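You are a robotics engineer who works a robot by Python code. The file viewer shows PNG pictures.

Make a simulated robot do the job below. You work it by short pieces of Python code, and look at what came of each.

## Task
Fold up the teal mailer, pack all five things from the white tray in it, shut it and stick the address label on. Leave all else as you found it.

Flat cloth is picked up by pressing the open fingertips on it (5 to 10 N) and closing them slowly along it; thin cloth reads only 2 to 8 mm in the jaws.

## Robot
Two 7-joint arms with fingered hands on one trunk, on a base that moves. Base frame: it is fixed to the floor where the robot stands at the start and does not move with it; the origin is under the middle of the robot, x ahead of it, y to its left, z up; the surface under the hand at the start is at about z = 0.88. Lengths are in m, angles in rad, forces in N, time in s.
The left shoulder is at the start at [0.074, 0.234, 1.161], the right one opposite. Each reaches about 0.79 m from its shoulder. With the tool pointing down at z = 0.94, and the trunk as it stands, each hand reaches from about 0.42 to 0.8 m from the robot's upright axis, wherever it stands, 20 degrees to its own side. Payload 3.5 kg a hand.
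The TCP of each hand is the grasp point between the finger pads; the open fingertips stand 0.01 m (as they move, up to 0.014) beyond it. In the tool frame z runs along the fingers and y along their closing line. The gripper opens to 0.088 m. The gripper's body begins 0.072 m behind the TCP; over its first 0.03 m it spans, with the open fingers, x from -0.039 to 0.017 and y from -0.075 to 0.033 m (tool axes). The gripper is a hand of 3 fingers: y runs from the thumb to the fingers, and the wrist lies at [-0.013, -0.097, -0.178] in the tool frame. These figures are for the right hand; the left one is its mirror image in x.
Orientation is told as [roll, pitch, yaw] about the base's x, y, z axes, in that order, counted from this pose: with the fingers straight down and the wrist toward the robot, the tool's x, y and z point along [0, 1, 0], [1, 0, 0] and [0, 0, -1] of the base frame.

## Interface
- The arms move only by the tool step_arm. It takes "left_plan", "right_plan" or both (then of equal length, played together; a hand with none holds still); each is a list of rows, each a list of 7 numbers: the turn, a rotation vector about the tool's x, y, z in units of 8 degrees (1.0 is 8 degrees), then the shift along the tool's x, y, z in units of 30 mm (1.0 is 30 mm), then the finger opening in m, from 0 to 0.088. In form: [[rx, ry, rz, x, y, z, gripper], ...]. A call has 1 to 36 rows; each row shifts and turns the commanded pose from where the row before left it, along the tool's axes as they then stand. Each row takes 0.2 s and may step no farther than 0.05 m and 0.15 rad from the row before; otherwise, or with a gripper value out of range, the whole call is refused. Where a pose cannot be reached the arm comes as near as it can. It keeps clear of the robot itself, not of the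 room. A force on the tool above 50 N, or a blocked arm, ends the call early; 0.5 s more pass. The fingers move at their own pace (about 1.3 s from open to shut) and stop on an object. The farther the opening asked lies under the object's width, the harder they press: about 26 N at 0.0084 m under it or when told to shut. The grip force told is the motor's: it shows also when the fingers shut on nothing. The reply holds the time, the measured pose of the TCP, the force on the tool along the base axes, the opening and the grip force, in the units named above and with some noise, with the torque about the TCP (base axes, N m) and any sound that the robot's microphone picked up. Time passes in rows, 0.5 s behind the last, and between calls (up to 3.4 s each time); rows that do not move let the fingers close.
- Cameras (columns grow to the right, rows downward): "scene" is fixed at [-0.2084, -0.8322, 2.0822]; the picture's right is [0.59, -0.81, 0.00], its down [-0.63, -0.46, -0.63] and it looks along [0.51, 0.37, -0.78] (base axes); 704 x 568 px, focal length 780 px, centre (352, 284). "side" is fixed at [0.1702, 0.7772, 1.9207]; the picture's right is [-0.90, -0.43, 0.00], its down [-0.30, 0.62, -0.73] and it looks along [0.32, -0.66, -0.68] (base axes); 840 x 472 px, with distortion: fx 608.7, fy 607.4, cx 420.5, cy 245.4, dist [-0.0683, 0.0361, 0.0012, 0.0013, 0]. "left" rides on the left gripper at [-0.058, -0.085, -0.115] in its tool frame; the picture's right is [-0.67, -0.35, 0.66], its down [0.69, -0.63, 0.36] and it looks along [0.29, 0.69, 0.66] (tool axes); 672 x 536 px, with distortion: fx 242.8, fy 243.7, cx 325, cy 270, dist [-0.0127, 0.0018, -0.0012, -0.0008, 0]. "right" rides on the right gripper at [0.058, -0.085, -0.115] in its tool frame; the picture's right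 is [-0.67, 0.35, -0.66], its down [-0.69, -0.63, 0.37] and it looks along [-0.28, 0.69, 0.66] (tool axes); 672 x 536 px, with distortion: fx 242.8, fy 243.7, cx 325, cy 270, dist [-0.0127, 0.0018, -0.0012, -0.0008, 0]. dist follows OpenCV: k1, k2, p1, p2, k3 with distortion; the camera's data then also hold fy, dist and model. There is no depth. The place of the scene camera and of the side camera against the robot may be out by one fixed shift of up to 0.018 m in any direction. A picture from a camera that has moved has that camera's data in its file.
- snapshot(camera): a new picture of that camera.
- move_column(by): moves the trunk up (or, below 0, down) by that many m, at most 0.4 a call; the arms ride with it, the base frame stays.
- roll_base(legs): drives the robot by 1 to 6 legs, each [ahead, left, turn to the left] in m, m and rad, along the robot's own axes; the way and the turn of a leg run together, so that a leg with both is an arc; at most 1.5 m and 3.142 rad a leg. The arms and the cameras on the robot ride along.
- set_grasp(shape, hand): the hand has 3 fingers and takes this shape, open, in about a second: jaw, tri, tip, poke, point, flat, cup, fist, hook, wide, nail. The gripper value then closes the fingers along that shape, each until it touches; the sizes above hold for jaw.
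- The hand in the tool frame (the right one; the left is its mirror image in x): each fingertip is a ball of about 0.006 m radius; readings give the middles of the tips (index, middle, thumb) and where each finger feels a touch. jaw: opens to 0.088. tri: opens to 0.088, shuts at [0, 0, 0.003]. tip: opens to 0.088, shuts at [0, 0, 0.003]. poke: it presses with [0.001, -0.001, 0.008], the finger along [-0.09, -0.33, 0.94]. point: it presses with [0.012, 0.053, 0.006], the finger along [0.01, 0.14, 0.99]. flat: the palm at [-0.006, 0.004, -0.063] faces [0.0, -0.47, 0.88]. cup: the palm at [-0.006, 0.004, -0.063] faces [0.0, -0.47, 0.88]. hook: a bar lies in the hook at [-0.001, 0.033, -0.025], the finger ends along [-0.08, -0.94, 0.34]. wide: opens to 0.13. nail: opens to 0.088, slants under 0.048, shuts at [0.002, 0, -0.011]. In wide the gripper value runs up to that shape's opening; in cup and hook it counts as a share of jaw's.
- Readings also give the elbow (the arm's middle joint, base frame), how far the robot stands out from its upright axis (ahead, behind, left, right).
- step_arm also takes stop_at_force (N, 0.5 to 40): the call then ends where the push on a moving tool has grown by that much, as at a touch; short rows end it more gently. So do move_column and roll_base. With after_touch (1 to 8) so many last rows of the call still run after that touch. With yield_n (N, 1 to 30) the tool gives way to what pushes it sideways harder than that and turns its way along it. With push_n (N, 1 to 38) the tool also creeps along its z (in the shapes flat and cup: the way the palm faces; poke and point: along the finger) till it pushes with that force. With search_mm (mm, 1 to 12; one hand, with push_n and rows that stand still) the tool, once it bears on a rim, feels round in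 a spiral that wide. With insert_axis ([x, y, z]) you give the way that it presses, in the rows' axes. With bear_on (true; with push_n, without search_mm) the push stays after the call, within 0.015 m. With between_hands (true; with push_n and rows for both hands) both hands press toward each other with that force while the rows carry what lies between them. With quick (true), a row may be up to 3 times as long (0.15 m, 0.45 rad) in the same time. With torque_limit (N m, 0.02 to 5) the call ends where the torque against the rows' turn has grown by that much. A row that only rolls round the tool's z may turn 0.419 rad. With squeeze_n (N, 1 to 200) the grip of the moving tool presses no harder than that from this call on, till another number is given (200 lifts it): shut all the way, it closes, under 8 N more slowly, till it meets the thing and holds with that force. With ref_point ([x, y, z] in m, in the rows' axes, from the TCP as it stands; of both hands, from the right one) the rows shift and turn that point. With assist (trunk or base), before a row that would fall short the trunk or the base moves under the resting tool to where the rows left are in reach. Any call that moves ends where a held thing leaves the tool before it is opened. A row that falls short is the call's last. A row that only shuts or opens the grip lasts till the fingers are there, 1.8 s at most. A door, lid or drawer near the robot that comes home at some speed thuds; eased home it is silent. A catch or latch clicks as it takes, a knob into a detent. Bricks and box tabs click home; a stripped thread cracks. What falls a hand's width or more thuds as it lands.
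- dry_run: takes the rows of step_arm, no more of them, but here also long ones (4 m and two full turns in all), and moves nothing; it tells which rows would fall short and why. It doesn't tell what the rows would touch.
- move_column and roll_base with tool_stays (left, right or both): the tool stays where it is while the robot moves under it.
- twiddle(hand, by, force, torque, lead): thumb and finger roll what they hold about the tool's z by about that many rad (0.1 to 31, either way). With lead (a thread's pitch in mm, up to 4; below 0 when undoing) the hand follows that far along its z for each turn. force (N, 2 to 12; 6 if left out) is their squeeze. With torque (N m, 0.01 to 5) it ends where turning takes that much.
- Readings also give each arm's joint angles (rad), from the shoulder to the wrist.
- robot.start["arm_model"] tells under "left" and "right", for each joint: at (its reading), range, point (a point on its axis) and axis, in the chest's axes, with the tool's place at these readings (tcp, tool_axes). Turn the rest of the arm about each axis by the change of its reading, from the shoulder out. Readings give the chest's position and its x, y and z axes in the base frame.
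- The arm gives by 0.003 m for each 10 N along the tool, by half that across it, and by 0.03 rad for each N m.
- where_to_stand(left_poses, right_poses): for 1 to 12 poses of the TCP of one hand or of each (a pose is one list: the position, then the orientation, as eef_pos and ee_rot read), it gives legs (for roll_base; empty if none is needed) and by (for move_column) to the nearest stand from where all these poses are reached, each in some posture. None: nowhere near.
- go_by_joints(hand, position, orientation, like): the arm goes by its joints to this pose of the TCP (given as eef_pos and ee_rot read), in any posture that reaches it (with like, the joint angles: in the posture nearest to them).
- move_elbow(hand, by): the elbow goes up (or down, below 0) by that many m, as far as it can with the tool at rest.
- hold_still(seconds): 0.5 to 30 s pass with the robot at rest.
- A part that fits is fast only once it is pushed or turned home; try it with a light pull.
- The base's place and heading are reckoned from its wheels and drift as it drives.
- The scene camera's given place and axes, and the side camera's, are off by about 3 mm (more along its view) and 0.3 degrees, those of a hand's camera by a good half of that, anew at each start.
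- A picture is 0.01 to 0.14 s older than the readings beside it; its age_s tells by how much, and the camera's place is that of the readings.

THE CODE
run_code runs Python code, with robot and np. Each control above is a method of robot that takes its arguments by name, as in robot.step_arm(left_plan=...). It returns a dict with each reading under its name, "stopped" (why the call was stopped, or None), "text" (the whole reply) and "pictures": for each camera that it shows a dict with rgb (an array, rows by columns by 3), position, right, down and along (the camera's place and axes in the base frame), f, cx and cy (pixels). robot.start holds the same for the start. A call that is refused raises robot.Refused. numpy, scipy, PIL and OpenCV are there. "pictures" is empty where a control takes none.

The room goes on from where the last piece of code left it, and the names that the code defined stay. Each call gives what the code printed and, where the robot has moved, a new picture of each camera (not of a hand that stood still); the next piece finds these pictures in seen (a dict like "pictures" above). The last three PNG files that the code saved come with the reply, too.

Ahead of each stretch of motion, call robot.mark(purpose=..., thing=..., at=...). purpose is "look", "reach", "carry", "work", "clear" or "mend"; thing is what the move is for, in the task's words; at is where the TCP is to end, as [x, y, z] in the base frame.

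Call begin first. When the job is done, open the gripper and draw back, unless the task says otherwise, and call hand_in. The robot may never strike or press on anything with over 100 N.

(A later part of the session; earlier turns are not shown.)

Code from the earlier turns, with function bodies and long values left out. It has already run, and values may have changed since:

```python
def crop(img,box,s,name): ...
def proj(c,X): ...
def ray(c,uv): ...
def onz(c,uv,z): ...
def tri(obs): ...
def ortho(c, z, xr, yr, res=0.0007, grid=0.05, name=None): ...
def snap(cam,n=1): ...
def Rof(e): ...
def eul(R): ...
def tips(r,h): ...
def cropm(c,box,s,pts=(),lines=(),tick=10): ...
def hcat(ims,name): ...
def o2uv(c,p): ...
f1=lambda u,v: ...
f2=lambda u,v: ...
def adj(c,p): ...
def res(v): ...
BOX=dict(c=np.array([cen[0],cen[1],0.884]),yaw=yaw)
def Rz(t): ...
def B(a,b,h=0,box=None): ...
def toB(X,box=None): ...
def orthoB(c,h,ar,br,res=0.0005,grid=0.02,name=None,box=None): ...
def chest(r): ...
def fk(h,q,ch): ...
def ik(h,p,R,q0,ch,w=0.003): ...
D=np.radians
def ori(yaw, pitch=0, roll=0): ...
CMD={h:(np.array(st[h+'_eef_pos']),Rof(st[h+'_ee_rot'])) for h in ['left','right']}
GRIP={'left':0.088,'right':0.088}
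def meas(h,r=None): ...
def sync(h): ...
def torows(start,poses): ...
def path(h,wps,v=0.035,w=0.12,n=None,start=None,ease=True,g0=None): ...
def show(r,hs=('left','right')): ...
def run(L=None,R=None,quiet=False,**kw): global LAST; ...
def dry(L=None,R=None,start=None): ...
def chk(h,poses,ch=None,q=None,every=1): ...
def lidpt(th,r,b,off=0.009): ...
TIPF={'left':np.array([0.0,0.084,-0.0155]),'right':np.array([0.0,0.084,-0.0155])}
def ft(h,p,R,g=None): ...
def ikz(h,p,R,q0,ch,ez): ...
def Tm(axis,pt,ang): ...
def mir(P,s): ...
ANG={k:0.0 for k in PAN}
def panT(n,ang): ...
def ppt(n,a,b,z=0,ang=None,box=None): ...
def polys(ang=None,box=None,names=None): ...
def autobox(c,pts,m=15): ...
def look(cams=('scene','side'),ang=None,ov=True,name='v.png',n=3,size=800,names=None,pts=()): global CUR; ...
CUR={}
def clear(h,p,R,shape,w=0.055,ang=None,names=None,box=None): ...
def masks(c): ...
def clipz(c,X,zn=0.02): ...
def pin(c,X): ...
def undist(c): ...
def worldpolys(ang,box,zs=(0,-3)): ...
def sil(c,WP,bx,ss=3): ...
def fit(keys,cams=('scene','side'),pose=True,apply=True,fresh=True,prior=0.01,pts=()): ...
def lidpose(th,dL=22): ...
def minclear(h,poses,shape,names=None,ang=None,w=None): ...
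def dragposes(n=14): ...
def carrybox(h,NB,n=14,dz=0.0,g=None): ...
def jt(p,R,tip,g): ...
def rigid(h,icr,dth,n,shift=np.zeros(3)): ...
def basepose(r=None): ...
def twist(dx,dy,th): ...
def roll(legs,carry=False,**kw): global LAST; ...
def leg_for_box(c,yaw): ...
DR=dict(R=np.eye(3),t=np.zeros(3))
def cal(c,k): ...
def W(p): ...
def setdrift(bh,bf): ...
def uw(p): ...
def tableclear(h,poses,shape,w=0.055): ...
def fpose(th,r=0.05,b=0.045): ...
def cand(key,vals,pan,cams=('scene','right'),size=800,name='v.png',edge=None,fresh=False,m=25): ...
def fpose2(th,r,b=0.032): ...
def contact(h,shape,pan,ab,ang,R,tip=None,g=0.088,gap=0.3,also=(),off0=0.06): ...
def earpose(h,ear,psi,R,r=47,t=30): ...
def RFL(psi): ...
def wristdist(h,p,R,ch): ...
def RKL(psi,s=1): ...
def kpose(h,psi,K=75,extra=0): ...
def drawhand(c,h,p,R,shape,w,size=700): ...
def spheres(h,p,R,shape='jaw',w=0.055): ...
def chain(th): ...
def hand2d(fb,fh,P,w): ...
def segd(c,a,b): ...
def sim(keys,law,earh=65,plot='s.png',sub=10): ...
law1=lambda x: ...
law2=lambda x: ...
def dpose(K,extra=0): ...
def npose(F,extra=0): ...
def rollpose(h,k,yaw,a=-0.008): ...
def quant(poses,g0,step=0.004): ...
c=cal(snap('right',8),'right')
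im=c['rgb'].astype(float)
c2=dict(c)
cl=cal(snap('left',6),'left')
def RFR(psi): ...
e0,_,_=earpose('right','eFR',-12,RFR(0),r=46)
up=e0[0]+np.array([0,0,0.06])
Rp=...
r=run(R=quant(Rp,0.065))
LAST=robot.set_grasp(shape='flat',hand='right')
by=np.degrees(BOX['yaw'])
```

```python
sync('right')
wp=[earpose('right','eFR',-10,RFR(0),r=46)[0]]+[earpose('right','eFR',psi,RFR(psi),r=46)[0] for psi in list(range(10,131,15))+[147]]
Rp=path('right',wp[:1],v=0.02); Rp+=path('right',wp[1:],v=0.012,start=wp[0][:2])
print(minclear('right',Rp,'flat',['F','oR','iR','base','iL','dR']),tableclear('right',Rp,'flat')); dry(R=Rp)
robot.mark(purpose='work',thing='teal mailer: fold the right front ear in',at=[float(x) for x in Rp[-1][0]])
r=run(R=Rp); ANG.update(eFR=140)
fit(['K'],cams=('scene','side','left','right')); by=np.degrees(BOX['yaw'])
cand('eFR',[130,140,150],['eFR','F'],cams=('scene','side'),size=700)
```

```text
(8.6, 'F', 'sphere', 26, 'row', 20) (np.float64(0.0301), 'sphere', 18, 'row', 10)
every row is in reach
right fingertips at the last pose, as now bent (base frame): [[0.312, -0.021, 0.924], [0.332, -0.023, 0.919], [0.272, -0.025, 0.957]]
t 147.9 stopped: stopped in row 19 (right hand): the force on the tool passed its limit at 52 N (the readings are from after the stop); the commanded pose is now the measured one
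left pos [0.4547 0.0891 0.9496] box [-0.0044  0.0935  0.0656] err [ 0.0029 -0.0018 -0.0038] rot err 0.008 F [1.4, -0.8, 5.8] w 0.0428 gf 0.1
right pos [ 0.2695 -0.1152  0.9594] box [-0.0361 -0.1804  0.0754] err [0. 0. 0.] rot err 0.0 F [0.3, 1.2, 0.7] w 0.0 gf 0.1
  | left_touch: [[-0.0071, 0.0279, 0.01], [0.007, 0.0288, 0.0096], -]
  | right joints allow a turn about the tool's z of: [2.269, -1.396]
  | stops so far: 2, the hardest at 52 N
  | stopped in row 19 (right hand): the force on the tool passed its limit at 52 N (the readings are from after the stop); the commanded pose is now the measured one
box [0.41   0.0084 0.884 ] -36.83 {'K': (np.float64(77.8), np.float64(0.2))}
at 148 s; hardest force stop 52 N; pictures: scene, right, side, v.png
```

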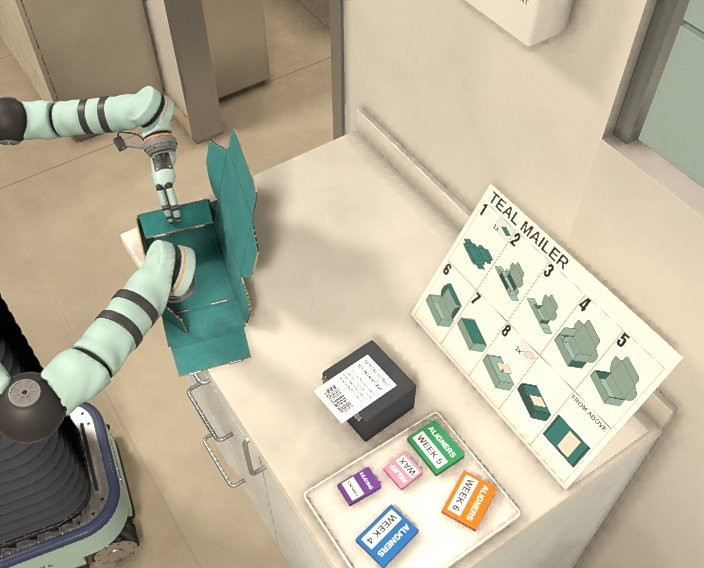

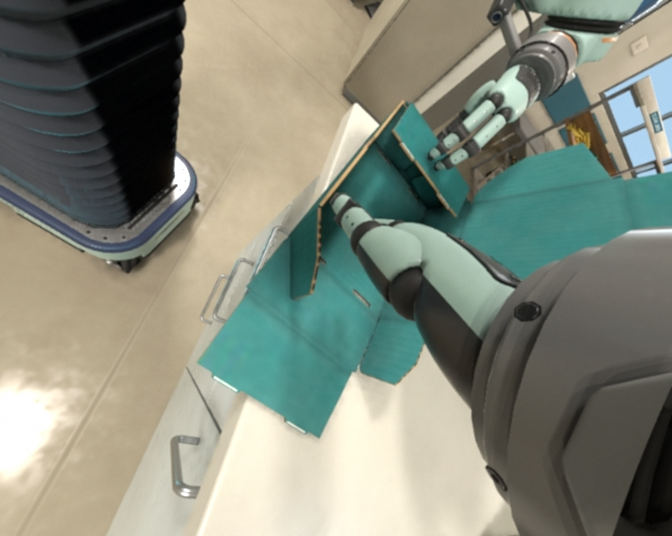

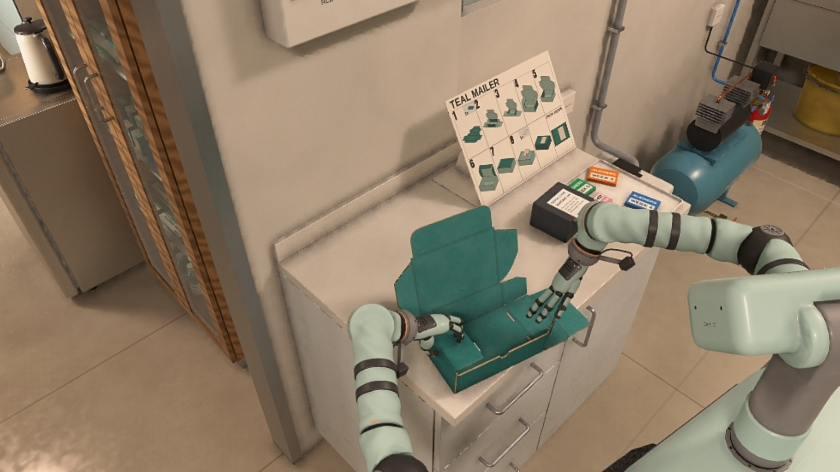

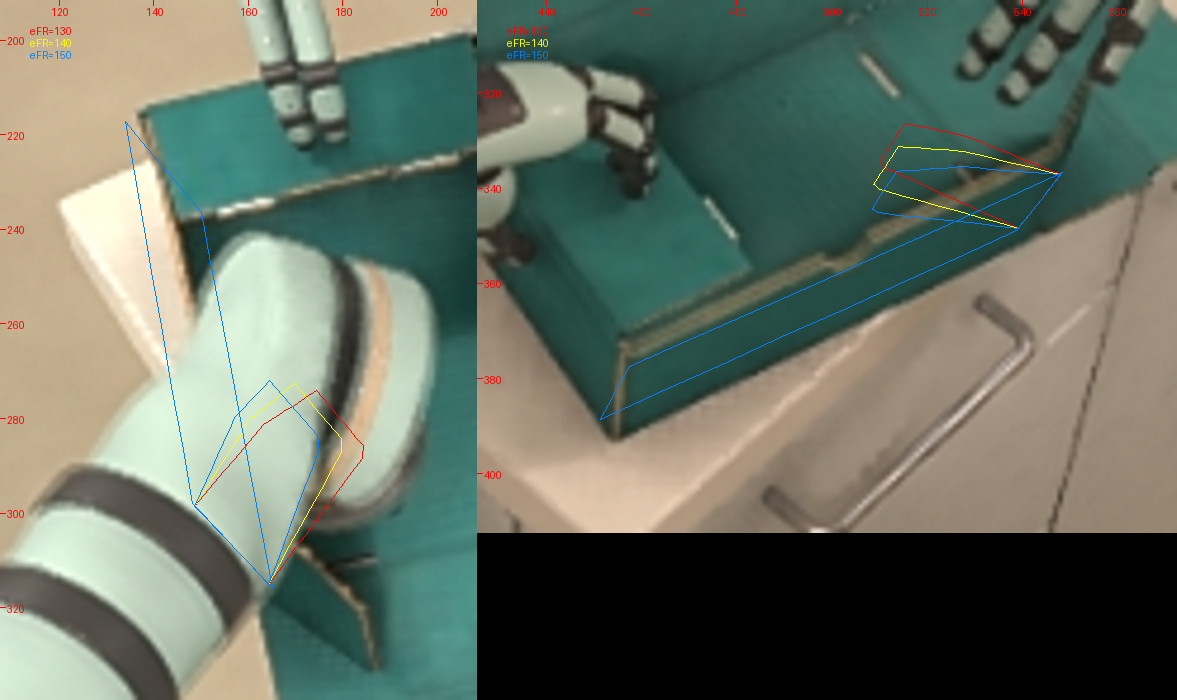

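```python
ANG.update(F=88,eFR=45,eFL=92,eKL=98)
BOX.update(c=np.array([0.408,0.009,0.884]),yaw=D(-36.5))
fit(['K','F','eFR','sL','oL'],cams=('scene','side','left','right')); by=np.degrees(BOX['yaw'])
look(('scene','right'),name='v.png'); look(('side','left'),name='v2.png')
print(toB(tips(LAST,'right')),toB(tips(LAST,'left')))
```

```text
box [0.4036 0.0124 0.884 ] -35.42 {'K': (np.float64(75.4), np.float64(0.2)), 'F': (np.float64(89.2), np.float64(0.9)), 'eFR': (np.float64(35.3), np.float64(11.5)), 'sL': (np.float64(27.7), np.float64(20.7)), 'oL': (np.float64(92.2), np.float64(4.8))}
[[-0.0416 -0.1011  0.0735]
 [-0.0113 -0.1169  0.0585]
 [-0.0666 -0.1251  0.1013]] [[-0.0082  0.0654  0.0707]
 [ 0.005   0.0634  0.0715]
 [-0.0027  0.116   0.0547]]
at 148 s; pictures: v.png, v2.png
```

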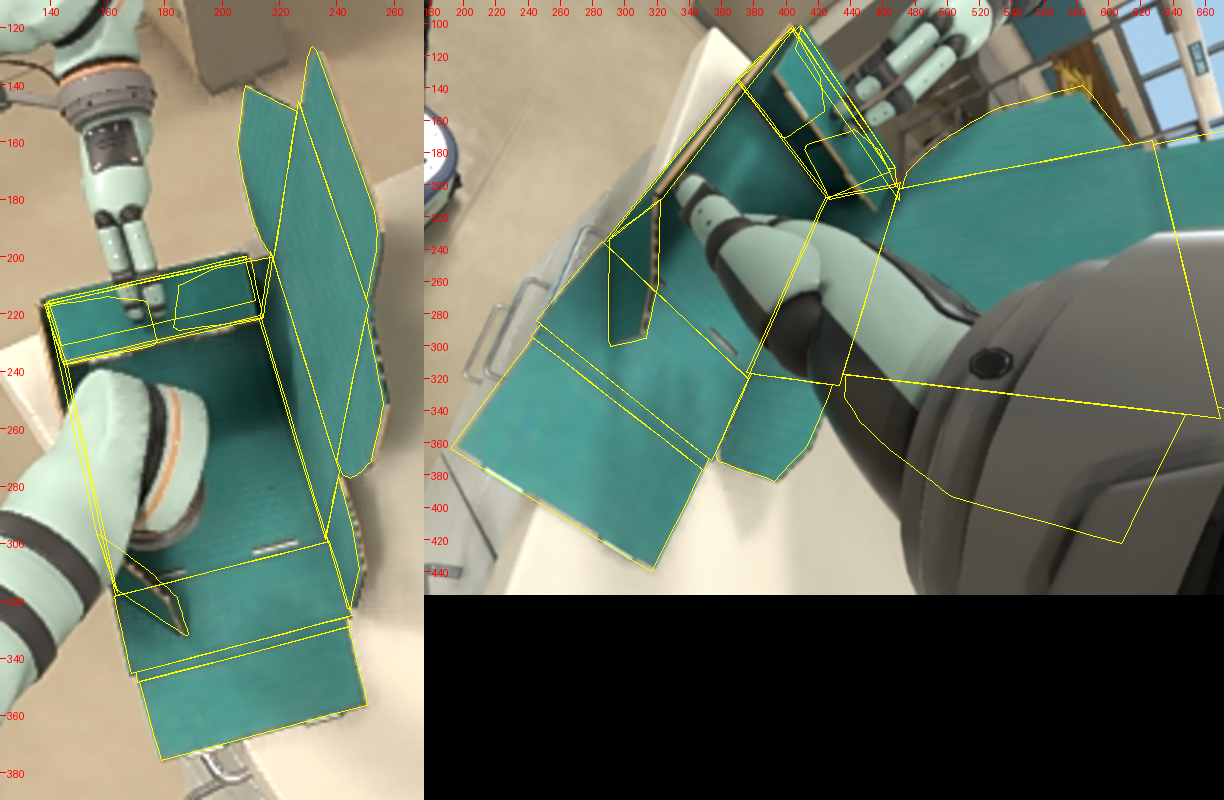

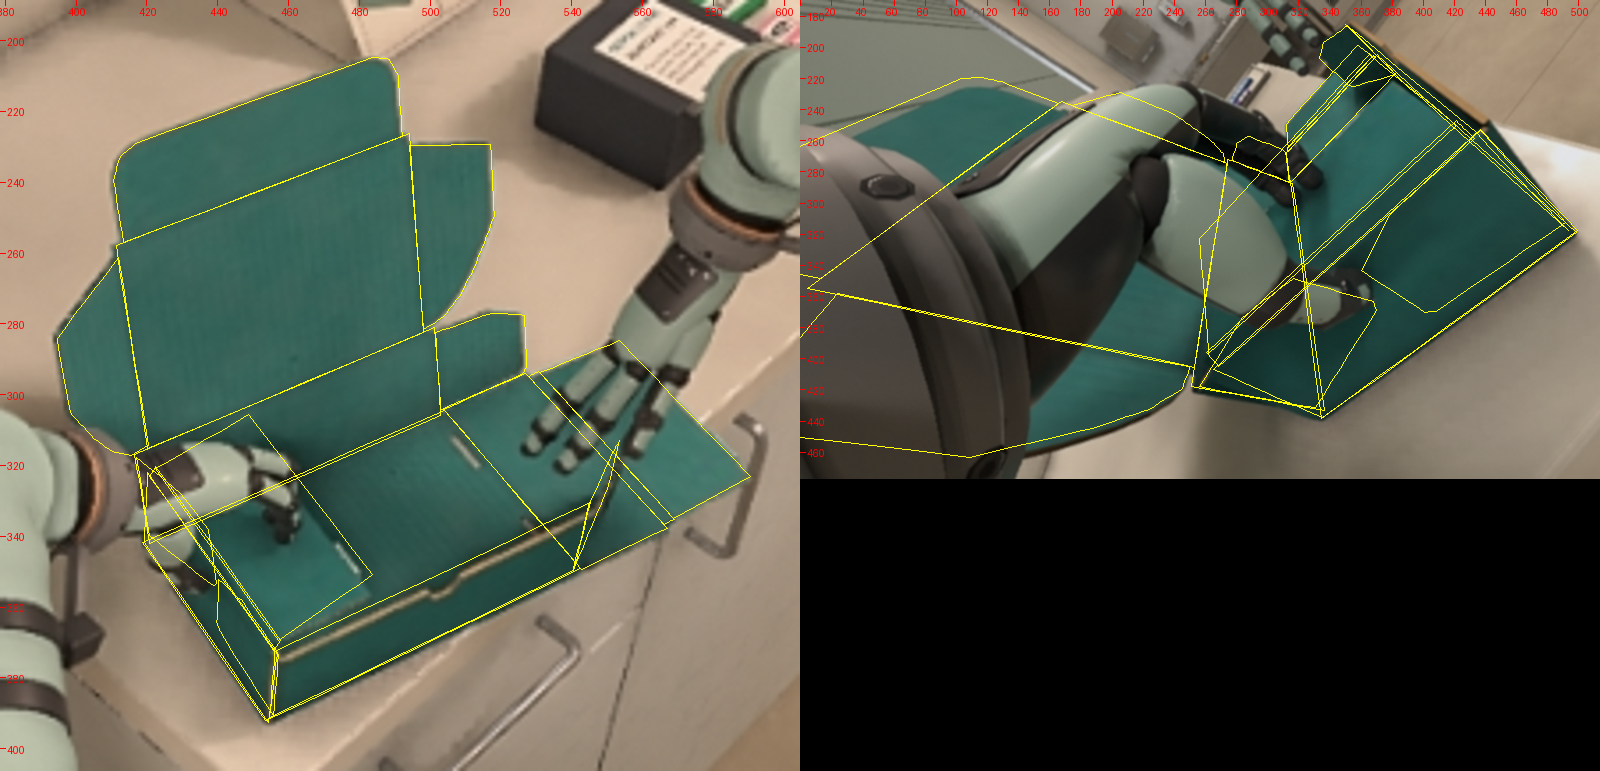

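```python
ANG.update(F=85.5,eFR=40,oL=90,sL=48,iL=47,K=75.4)
def printerclear(h,poses,shape):
    best=(1e9,)
    for i,p in enumerate(poses):
        c,r=spheres(h,p[0],p[1],shape,p[2] if len(p)>2 and p[2] is not None else 0.055)
        l=((c-W([0.35,-0.447,0]))@(DR['R']@Rz(D(-16)))); d=np.linalg.norm(np.c_[np.maximum(0,np.abs(l[:,0])-0.078),np.maximum(0,np.abs(l[:,1])-0.066),np.maximum(0,c[:,2]-0.96)],axis=1)-r
        if d.min()<best[0]: best=(round(float(d.min()),3),'sphere',int(d.argmin()),'row',i)
    return best
r=robot.hold_still(seconds=0.5); LAST=r; sync('right'); print(r['right_fingertips'],r['left_mean force'])
k0=kpose('right',0,extra=6)[0]; t0=toB(k0[0]+k0[1]@TIPF['right']); print(t0)
RK0=RKL(0,-1)
Rp=path('right',[ft('right',B(0.01,-0.15,0.085),ori(by+82,-16,-4)),ft('right',B(0.06,-0.2,0.055),ori(by+80,-8,-10)),ft('right',B(t0[0]-0.012,-0.2,t0[2]+0.006),RK0),ft('right',B(t0[0]+0.002,-0.186,t0[2]+0.002),RK0),k0],v=0.022)
print(minclear('right',Rp,'flat'),tableclear('right',Rp,'flat'),printerclear('right',Rp,'flat'))
for i,p in enumerate(Rp): print(i,toB(p[0]+p[1]@TIPF['right']),clear('right',*p[:2],'flat',names=['eKR','eFR','dR','iR']))
wp=[kpose('right',psi,K=76)[0] for psi in list(range(12,133,15))+[146]]
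Rp2=path('right',wp,v=0.012,start=k0[:2]); print(minclear('right',Rp2,'flat',['eFR','dR','base','oR','F','K','iL']))
q=chk('right',Rp+Rp2,every=6); dry(R=Rp+Rp2)
```

```text
[[0.0097, 0.0783, -0.0179], [-0.0091, 0.0888, -0.0175], [0.0346, 0.048, -0.0393]] [-0.12, -0.6, 5.16]
[ 0.1073 -0.157   0.024 ]
(2.4, 'eKR', 'sphere', 9, 'row', 13) (np.float64(0.0216), 'sphere', 11, 'row', 13) (0.062, 'sphere', 0, 'row', 10)
0 [-0.0293 -0.1048  0.0734] {'eKR': (99.3, 18), 'eFR': (24.1, 11), 'dR': (101.1, 18), 'iR': (99.6, 11)}
1 [-0.0187 -0.1171  0.0794] {'eKR': (90.4, 18), 'eFR': (27.9, 11), 'dR': (91.5, 18), 'iR': (96.4, 11)}
2 [-0.0049 -0.133   0.0838] {'eKR': (78.1, 18), 'eFR': (35.1, 11), 'dR': (79.6, 18), 'iR': (91.9, 11)}
3 [ 0.0085 -0.1483  0.085 ] {'eKR': (66.0, 18), 'eFR': (42.1, 11), 'dR': (68.9, 18), 'iR': (86.0, 18)}
4 [ 0.0206 -0.1628  0.0842] {'eKR': (55.7, 18), 'eFR': (49.9, 11), 'dR': (62.0, 18), 'iR': (80.9, 18)}
5 [ 0.0334 -0.1768  0.0773] {'eKR': (43.4, 18), 'eFR': (59.6, 11), 'dR': (58.6, 18), 'iR': (72.0, 18)}
6 [ 0.0462 -0.1891  0.067 ] {'eKR': (30.4, 18), 'eFR': (71.6, 26), 'dR': (60.8, 18), 'iR': (61.8, 18)}
7 [ 0.0579 -0.1986  0.0567] {'eKR': (22.9, 18), 'eFR': (79.2, 26), 'dR': (66.7, 18), 'iR': (51.9, 18)}
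8 [ 0.0704 -0.204   0.0459] {'eKR': (20.8, 18), 'eFR': (87.4, 26), 'dR': (72.9, 18), 'iR': (41.1, 11)}
9 [ 0.0866 -0.2038  0.0341] {'eKR': (24.2, 18), 'eFR': (96.8, 26), 'dR': (78.0, 18), 'iR': (30.3, 11)}
10 [ 0.1009 -0.1953  0.028 ] {'eKR': (20.7, 11), 'eFR': (101.5, 26), 'dR': (76.4, 18), 'iR': (31.0, 11)}
11 [ 0.1114 -0.1806  0.0252] {'eKR': (17.8, 11), 'eFR': (102.1, 26), 'dR': (70.7, 18), 'iR': (35.2, 26)}
12 [ 0.1102 -0.1651  0.0241] {'eKR': (9.6, 10), 'eFR': (94.5, 26), 'dR': (61.0, 17), 'iR': (34.1, 26)}
13 [ 0.1073 -0.157   0.024 ] {'eKR': (2.4, 9), 'eFR': (89.1, 26), 'dR': (54.9, 17), 'iR': (34.0, 26)}
(20.0, 'base', 'sphere', 18, 'row', 14)
0 err 0.000 0.00 [ 1.02  1.05 -0.96  1.6   2.05 -1.49 -0.33] elbow [-0.041 -0.189  1.176]
6 err 0.000 0.00 [ 0.92  1.07 -0.82  1.33  2.03 -1.36 -0.68] elbow [-0.061 -0.19   1.163]
12 err 0.000 0.00 [ 0.95  0.8  -0.77  0.9   1.99 -1.23 -1.04] elbow [ 0.002 -0.158  1.126]
18 err 0.000 0.00 [ 0.9   0.95 -0.85  1.27  1.89 -1.21 -0.69] elbow [-0.039 -0.178  1.139]
24 err 0.000 0.00 [ 1.02  0.94 -1.    1.41  1.91 -1.38 -0.21] elbow [-0.016 -0.177  1.158]
28 err 0.000 0.00 [ 1.1   0.85 -1.07  1.38  1.85 -1.42 -0.02] elbow [ 0.016 -0.165  1.161]
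every row is in reach
right fingertips at the last pose, as now bent (base frame): [[0.381, -0.064, 0.914], [0.399, -0.075, 0.91], [0.35, -0.055, 0.945]]
at 149 s; pictures: scene, side
```

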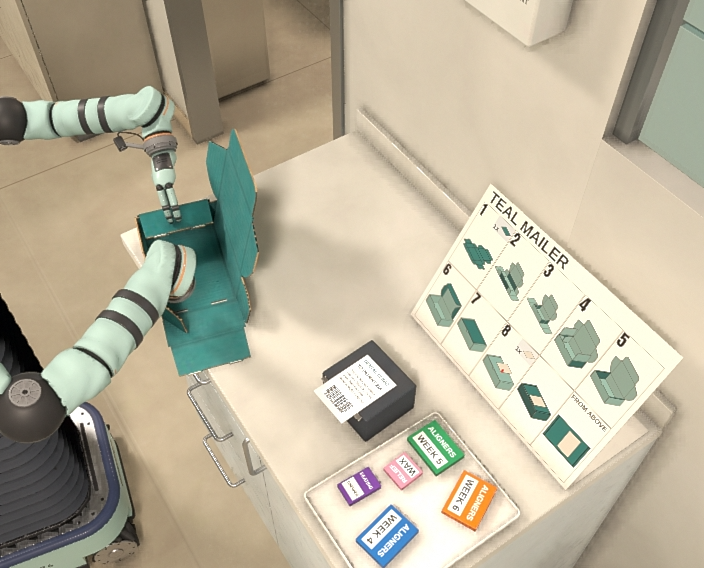

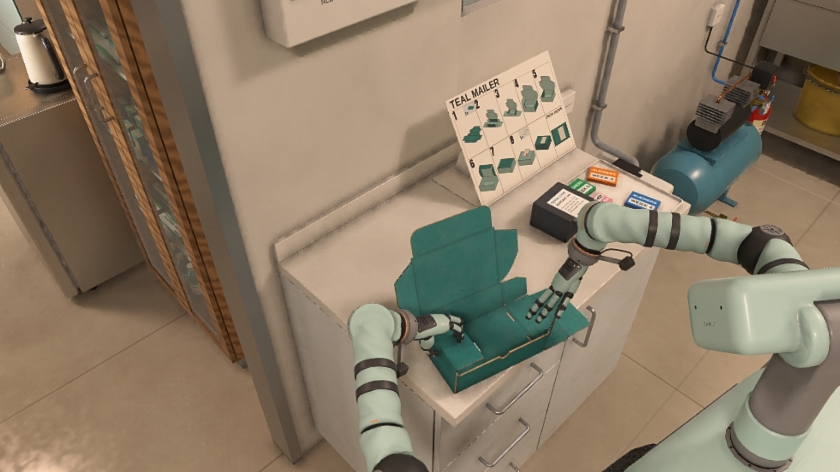

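```python
sync('left'); pl,Rl=CMD['left']; Lp=[(pl-np.array([0,0,d]),Rl,GRIP['left']) for d in (0.001,0.002)]
robot.mark(purpose='reach',thing='teal mailer: right back ear',at=[float(x) for x in k0[0]])
r=run(L=Lp,R=Rp); print(toB(tips(r,'right')))
if not r['stopped'] and np.linalg.norm(r['right_ft_force'])<3:
    robot.mark(purpose='work',thing='teal mailer: fold the right back ear in',at=[float(x) for x in Rp2[-1][0]])
    r=run(R=Rp2,stop_at_force=10); ANG.update(eKR=140)
    fit(['K','F'],cams=('scene','side','left','right')); by=np.degrees(BOX['yaw'])
    cand('eKR',[130,140,150],['eKR'],cams=('scene','side'),size=700)
```

```text
t 152.8 stopped: None
left pos [0.4523 0.0892 0.95  ] box [-0.0048  0.0908  0.066 ] err [ 0.0007 -0.001   0.0014] rot err 0.003 F [-0.5, 0.4, 7.0] w 0.0395 gf 0.6
right pos [ 0.34   -0.2391  0.9002] box [ 0.0939 -0.2418  0.0162] err [-0.0013 -0.0001  0.0016] rot err 0.007 F [0.3, -1.4, 0.1] w 0.0 gf 0.1
  | left_touch: [[-0.0083, 0.0271, 0.0106], [0.0077, 0.0285, 0.0099], [-0.0002, -0.0197, 0.0049]]
  | left joints allow a turn about the tool's z of: [0.698, -2.967]
  | right joints allow a turn about the tool's z of: [3.316, -0.524]
  | stops so far: 2, the hardest at 52 N
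[[ 0.0958 -0.1619  0.0266]
 [ 0.1157 -0.1544  0.0288]
 [ 0.0612 -0.1844  0.0422]]
t 159.5 stopped: None
left pos [0.4523 0.0892 0.9497] box [-0.0048  0.0908  0.0657] err [ 0.0007 -0.001   0.0011] rot err 0.003 F [0.6, -0.8, 6.8] w 0.0395 gf 1.4
right pos [ 0.3193 -0.1149  0.9263] box [ 0.0051 -0.1526  0.0423] err [0.0001 0.0019 0.0007] rot err 0.003 F [-0.9, -0.1, 0.9] w 0.0 gf 0.0
  | left_touch: [[-0.0073, 0.0273, 0.0101], [0.0073, 0.028, 0.0094], [-0.0007, -0.02, 0.005]]
  | right_touch: [-, [-0.0117, 0.0957, -0.0153], -]
  | right joints allow a turn about the tool's z of: [2.094, -1.047]
  | stops so far: 2, the hardest at 52 N
box [0.4031 0.0128 0.884 ] -35.12 {'K': (np.float64(76.1), np.float64(0.3)), 'F': (np.float64(86.3), np.float64(0.6))}
at 160 s; pictures: scene, right, side, v.png
```

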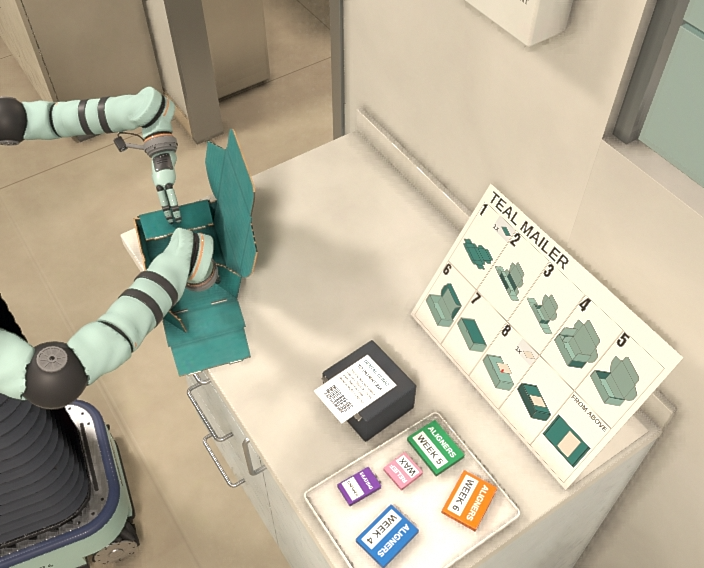

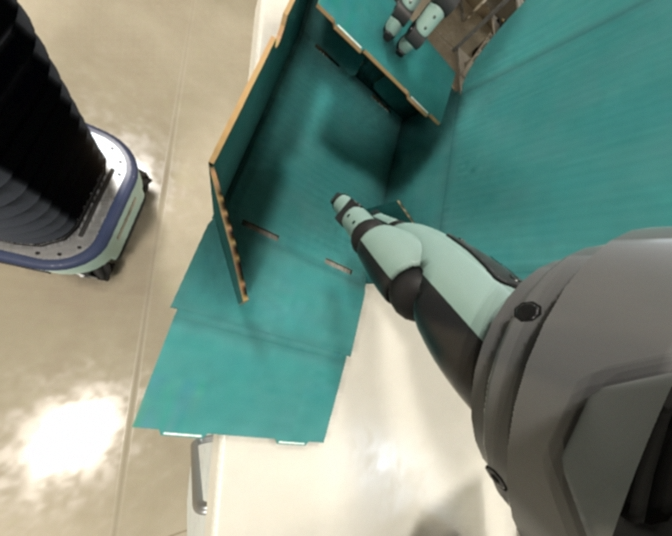

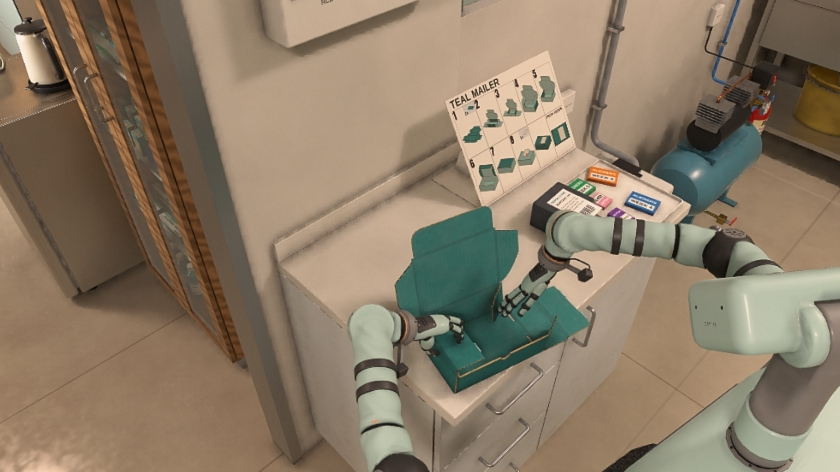

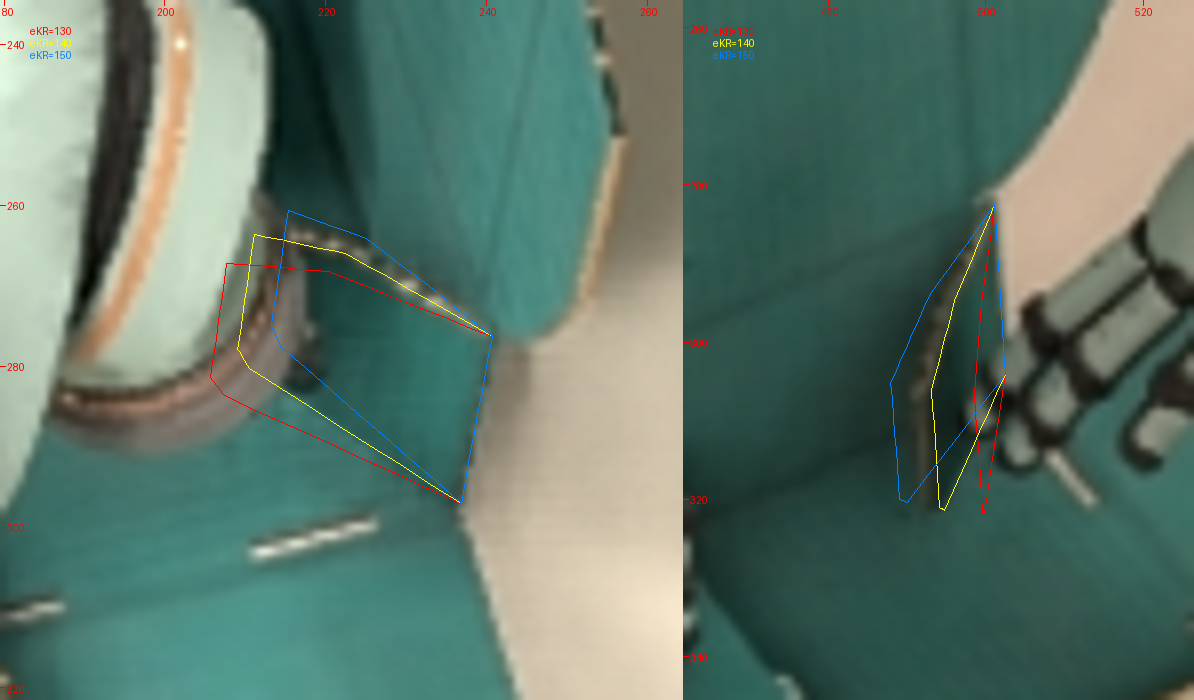

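```python
ANG.update(eKR=82,K=76)
RT=ori(by+88,12,0)
def toppose(K,psi=84,up=0.0):
    a=dict(ANG); a.update(K=K,eKR=psi); cpt=toB(ppt('eKR',119,-172,-1.5,a)); h=0.10
    while True:
        p=ft('right',B(cpt[0]+0.004,cpt[1]+0.022,h),RT)
        if clear('right',p[0],RT,'flat',ang=a,names=['eKR'])['eKR'][0]<0.3: break
        h-=0.001
    return ft('right',B(cpt[0]+0.004,cpt[1]+0.022,h+up),RT)
for K in (76,83,90): p=toppose(K); print(K,toB(p[0]+RT@TIPF['right']),clear('right',p[0],RT,'flat',ang=dict(ANG,K=K),names=['eKR','eFR','dR','F','K','iL']))
rel=[kpose('right',psi,K=76)[0] for psi in (120,95,70)]
tp=toppose(76,up=0.010); tt=toB(tp[0]+RT@TIPF['right'])
Rp=path('right',rel+[ft('right',B(0.034,-0.145,0.07),ori(by+82,0,0)),ft('right',B(tt[0],-0.125,tt[2]+0.008),RT),tp],v=0.016)
for i,p in enumerate(Rp): print(i,toB(p[0]+p[1]@TIPF['right']),clear('right',*p[:2],'flat',names=['eKR','eFR','dR']))
chk('right',Rp+[toppose(90)],every=6); print(printerclear('right',Rp,'flat'))
```

```text
76 [ 0.022 -0.09   0.061] {'eKR': (-0.4, 16), 'eFR': (28.6, 25), 'dR': (48.7, 17), 'F': (59.3, 26), 'K': (46.7, 18), 'iL': (117.8, 18)}
83 [ 0.0147 -0.09    0.056 ] {'eKR': (-0.4, 16), 'eFR': (20.2, 25), 'dR': (47.7, 16), 'F': (52.0, 26), 'K': (46.5, 18), 'iL': (117.9, 18)}
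90 [ 0.0084 -0.09    0.051 ] {'eKR': (-0.0, 16), 'eFR': (12.3, 25), 'dR': (45.9, 16), 'F': (45.8, 26), 'K': (45.6, 17), 'iL': (118.2, 18)}
0 [ 0.0352 -0.081   0.0289] {'eKR': (-2.9, 14), 'eFR': (40.9, 22), 'dR': (42.2, 16)}
1 [ 0.0315 -0.0911  0.0315] {'eKR': (-6.5, 15), 'eFR': (35.8, 24), 'dR': (45.6, 16)}
2 [ 0.0308 -0.1043  0.0343] {'eKR': (-8.0, 17), 'eFR': (29.7, 25), 'dR': (46.8, 16)}
3 [ 0.0345 -0.1174  0.0365] {'eKR': (-2.6, 18), 'eFR': (26.6, 26), 'dR': (45.0, 17)}
4 [ 0.0395 -0.1293  0.0377] {'eKR': (9.4, 18), 'eFR': (23.6, 26), 'dR': (43.9, 18)}
5 [ 0.0385 -0.137   0.049 ] {'eKR': (16.0, 18), 'eFR': (29.9, 26), 'dR': (41.7, 18)}
6 [ 0.0361 -0.1434  0.0638] {'eKR': (21.0, 18), 'eFR': (42.0, 26), 'dR': (42.0, 18)}
7 [ 0.032  -0.1439  0.0729] {'eKR': (21.6, 18), 'eFR': (47.7, 26), 'dR': (44.5, 18)}
8 [ 0.0259 -0.1331  0.0767] {'eKR': (13.5, 18), 'eFR': (43.5, 26), 'dR': (48.0, 18)}
9 [ 0.0217 -0.1209  0.0779] {'eKR': (8.3, 18), 'eFR': (38.9, 26), 'dR': (51.3, 18)}
10 [ 0.0214 -0.1069  0.0745] {'eKR': (8.4, 18), 'eFR': (34.9, 26), 'dR': (50.6, 18)}
11 [ 0.0217 -0.0955  0.0721] {'eKR': (8.7, 17), 'eFR': (34.4, 26), 'dR': (50.2, 18)}
12 [ 0.022 -0.09   0.071] {'eKR': (9.4, 16), 'eFR': (35.1, 26), 'dR': (49.9, 17)}
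0 err 0.000 0.00 [ 1.09  0.87 -1.06  1.39  1.86 -1.42 -0.04] elbow [ 0.01  -0.167  1.161]
6 err 0.000 0.00 [ 0.91  0.97 -0.8   1.26  2.15 -1.39 -0.68] elbow [-0.041 -0.18   1.144]
12 err 0.000 0.00 [ 0.86  0.81 -0.7   1.11  2.34 -1.44 -0.93] elbow [-0.018 -0.158  1.109]
13 err 0.000 0.00 [ 0.8   0.81 -0.7   1.15  2.31 -1.4  -0.96] elbow [-0.03  -0.156  1.098]
(0.107, 'sphere', 1, 'row', 9)
at 160 s; pictures: none, as the robot has not moved
```

```python
robot.mark(purpose='reach',thing='teal mailer: top of the right back ear',at=[float(x) for x in tp[0]])
r=run(R=Rp)
fit(['K','F'],cams=('scene','side','left','right')); by=np.degrees(BOX['yaw'])
cand('eKR',[74,84,94],['eKR'],cams=('scene','side','left'),size=560); print(toB(tips(r,'right')))
```

```text
t 162.5 stopped: None
left pos [0.4523 0.0891 0.9496] box [-0.0036  0.0907  0.0656] err [ 0.0007 -0.0011  0.001 ] rot err 0.003 F [-0.4, -1.0, 7.2] w 0.0395 gf 1.0
right pos [ 0.3198 -0.1354  0.9213] box [ 0.0172 -0.1691  0.0373] err [-0.0018  0.001  -0.0011] rot err 0.001 F [0.8, 0.0, 0.2] w 0.0 gf 0.2
  | left_touch: [[-0.0073, 0.027, 0.01], [0.0076, 0.0279, 0.0097], [-0.0001, -0.0199, 0.0054]]
  | right joints allow a turn about the tool's z of: [0.873, -0.873]
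  | stops so far: 2, the hardest at 52 N
box [0.404  0.0142 0.884 ] -35.15 {'K': (np.float64(76.0), np.float64(0.2)), 'F': (np.float64(85.6), np.float64(0.6))}
[[ 0.0096 -0.0956  0.0738]
 [ 0.0302 -0.0874  0.0721]
 [-0.0159 -0.1308  0.0858]]
at 162 s; pictures: scene, right, side, v.png
```

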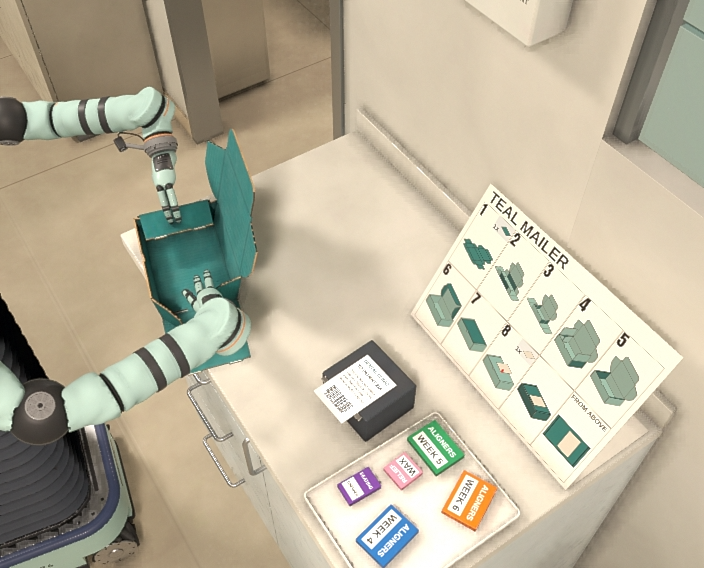

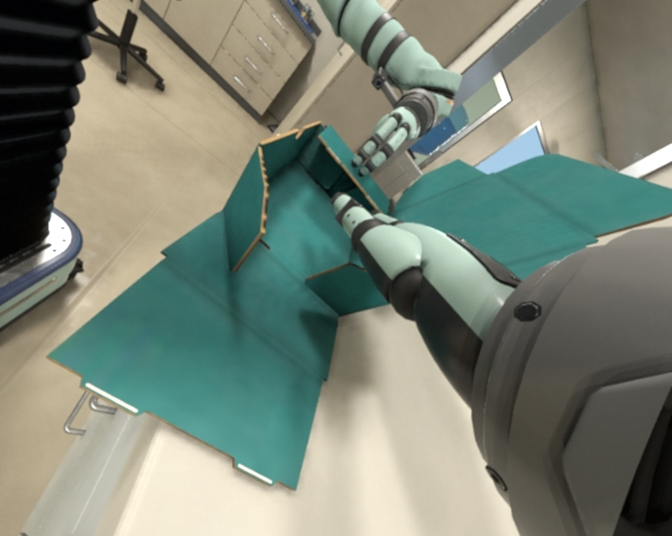

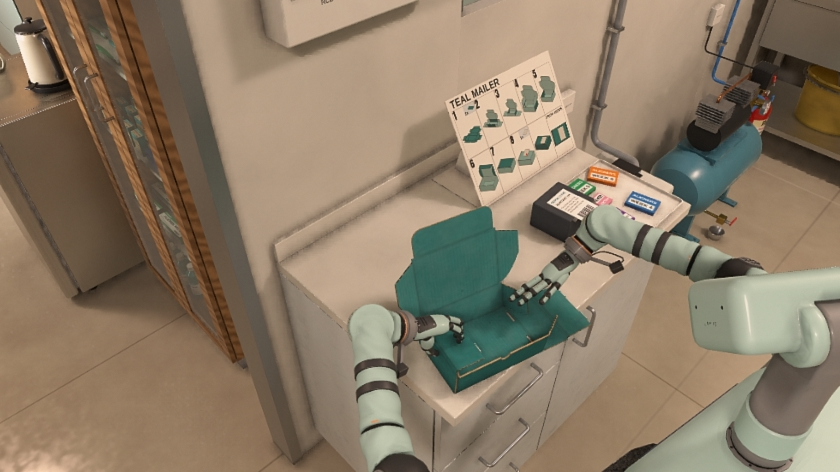

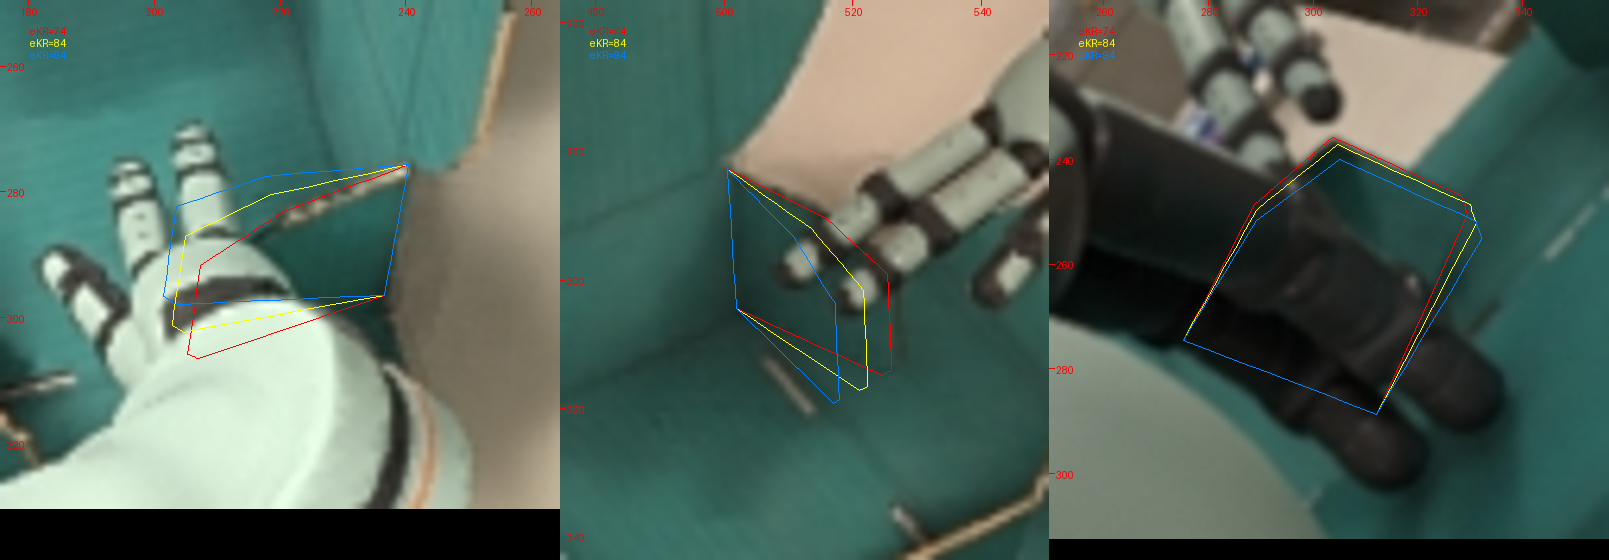

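```python
ANG.update(eKR=71)
def toppose(K,psi=71,up=0.0):
    a=dict(ANG); a.update(K=K,eKR=psi); cpt=toB(ppt('eKR',119,-172,-1.5,a)); h=0.10
    while True:
        p=ft('right',B(cpt[0]+0.004,-0.097,h),RT)
        if clear('right',p[0],RT,'flat',ang=a,names=['eKR'])['eKR'][0]<0.3: break
        h-=0.001
    return ft('right',B(cpt[0]+0.004,-0.097,h+up),RT)
wp=[toppose(76),toppose(83),toppose(90),toppose(92,up=-0.006)]
for p in wp: print(toB(p[0]+RT@TIPF['right']))
Rp=path('right',wp,v=0.004,ease=False)
robot.mark(purpose='mend',thing='teal mailer: lever the back wall upright by its ear',at=[float(x) for x in wp[2][0]])
r=run(R=Rp,stop_at_force=9); ANG.update(K=88)
fit(['K','F'],cams=('scene','side','left','right')); by=np.degrees(BOX['yaw']); print(toB(tips(r,'right')),toB(tips(r,'left')))
```

```text
[ 0.0251 -0.097   0.06  ]
[ 0.018 -0.097  0.056]
[ 0.0117 -0.097   0.051 ]
[ 0.01  -0.097  0.044]
t 165.0 stopped: None
left pos [0.4522 0.0891 0.9495] box [-0.0037  0.089   0.0655] err [ 0.0006 -0.0011  0.0009] rot err 0.003 F [-0.7, -0.5, 7.1] w 0.0395 gf 0.5
right pos [ 0.3073 -0.1336  0.8943] box [ 0.0061 -0.1765  0.0103] err [-0.0014  0.0002 -0.0011] rot err 0.003 F [0.2, -0.3, 0.6] w 0.0 gf 0.0
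  | left_touch: [[-0.0089, 0.0271, 0.0095], [0.007, 0.0276, 0.0095], [0.0002, -0.0201, 0.0046]]
  | right joints allow a turn about the tool's z of: [0.873, -1.047]
  | stops so far: 2, the hardest at 52 N
box [0.4037 0.0137 0.884 ] -35.09 {'K': (np.float64(75.9), np.float64(0.2)), 'F': (np.float64(85.4), np.float64(0.6))}
[[-0.0017 -0.1008  0.0468]
 [ 0.0189 -0.0926  0.0451]
 [-0.0273 -0.1359  0.0587]] [[-0.0088  0.0643  0.0715]
 [ 0.0055  0.063   0.0718]
 [-0.0039  0.1118  0.0542]]
at 165 s; pictures: scene, right, side
```

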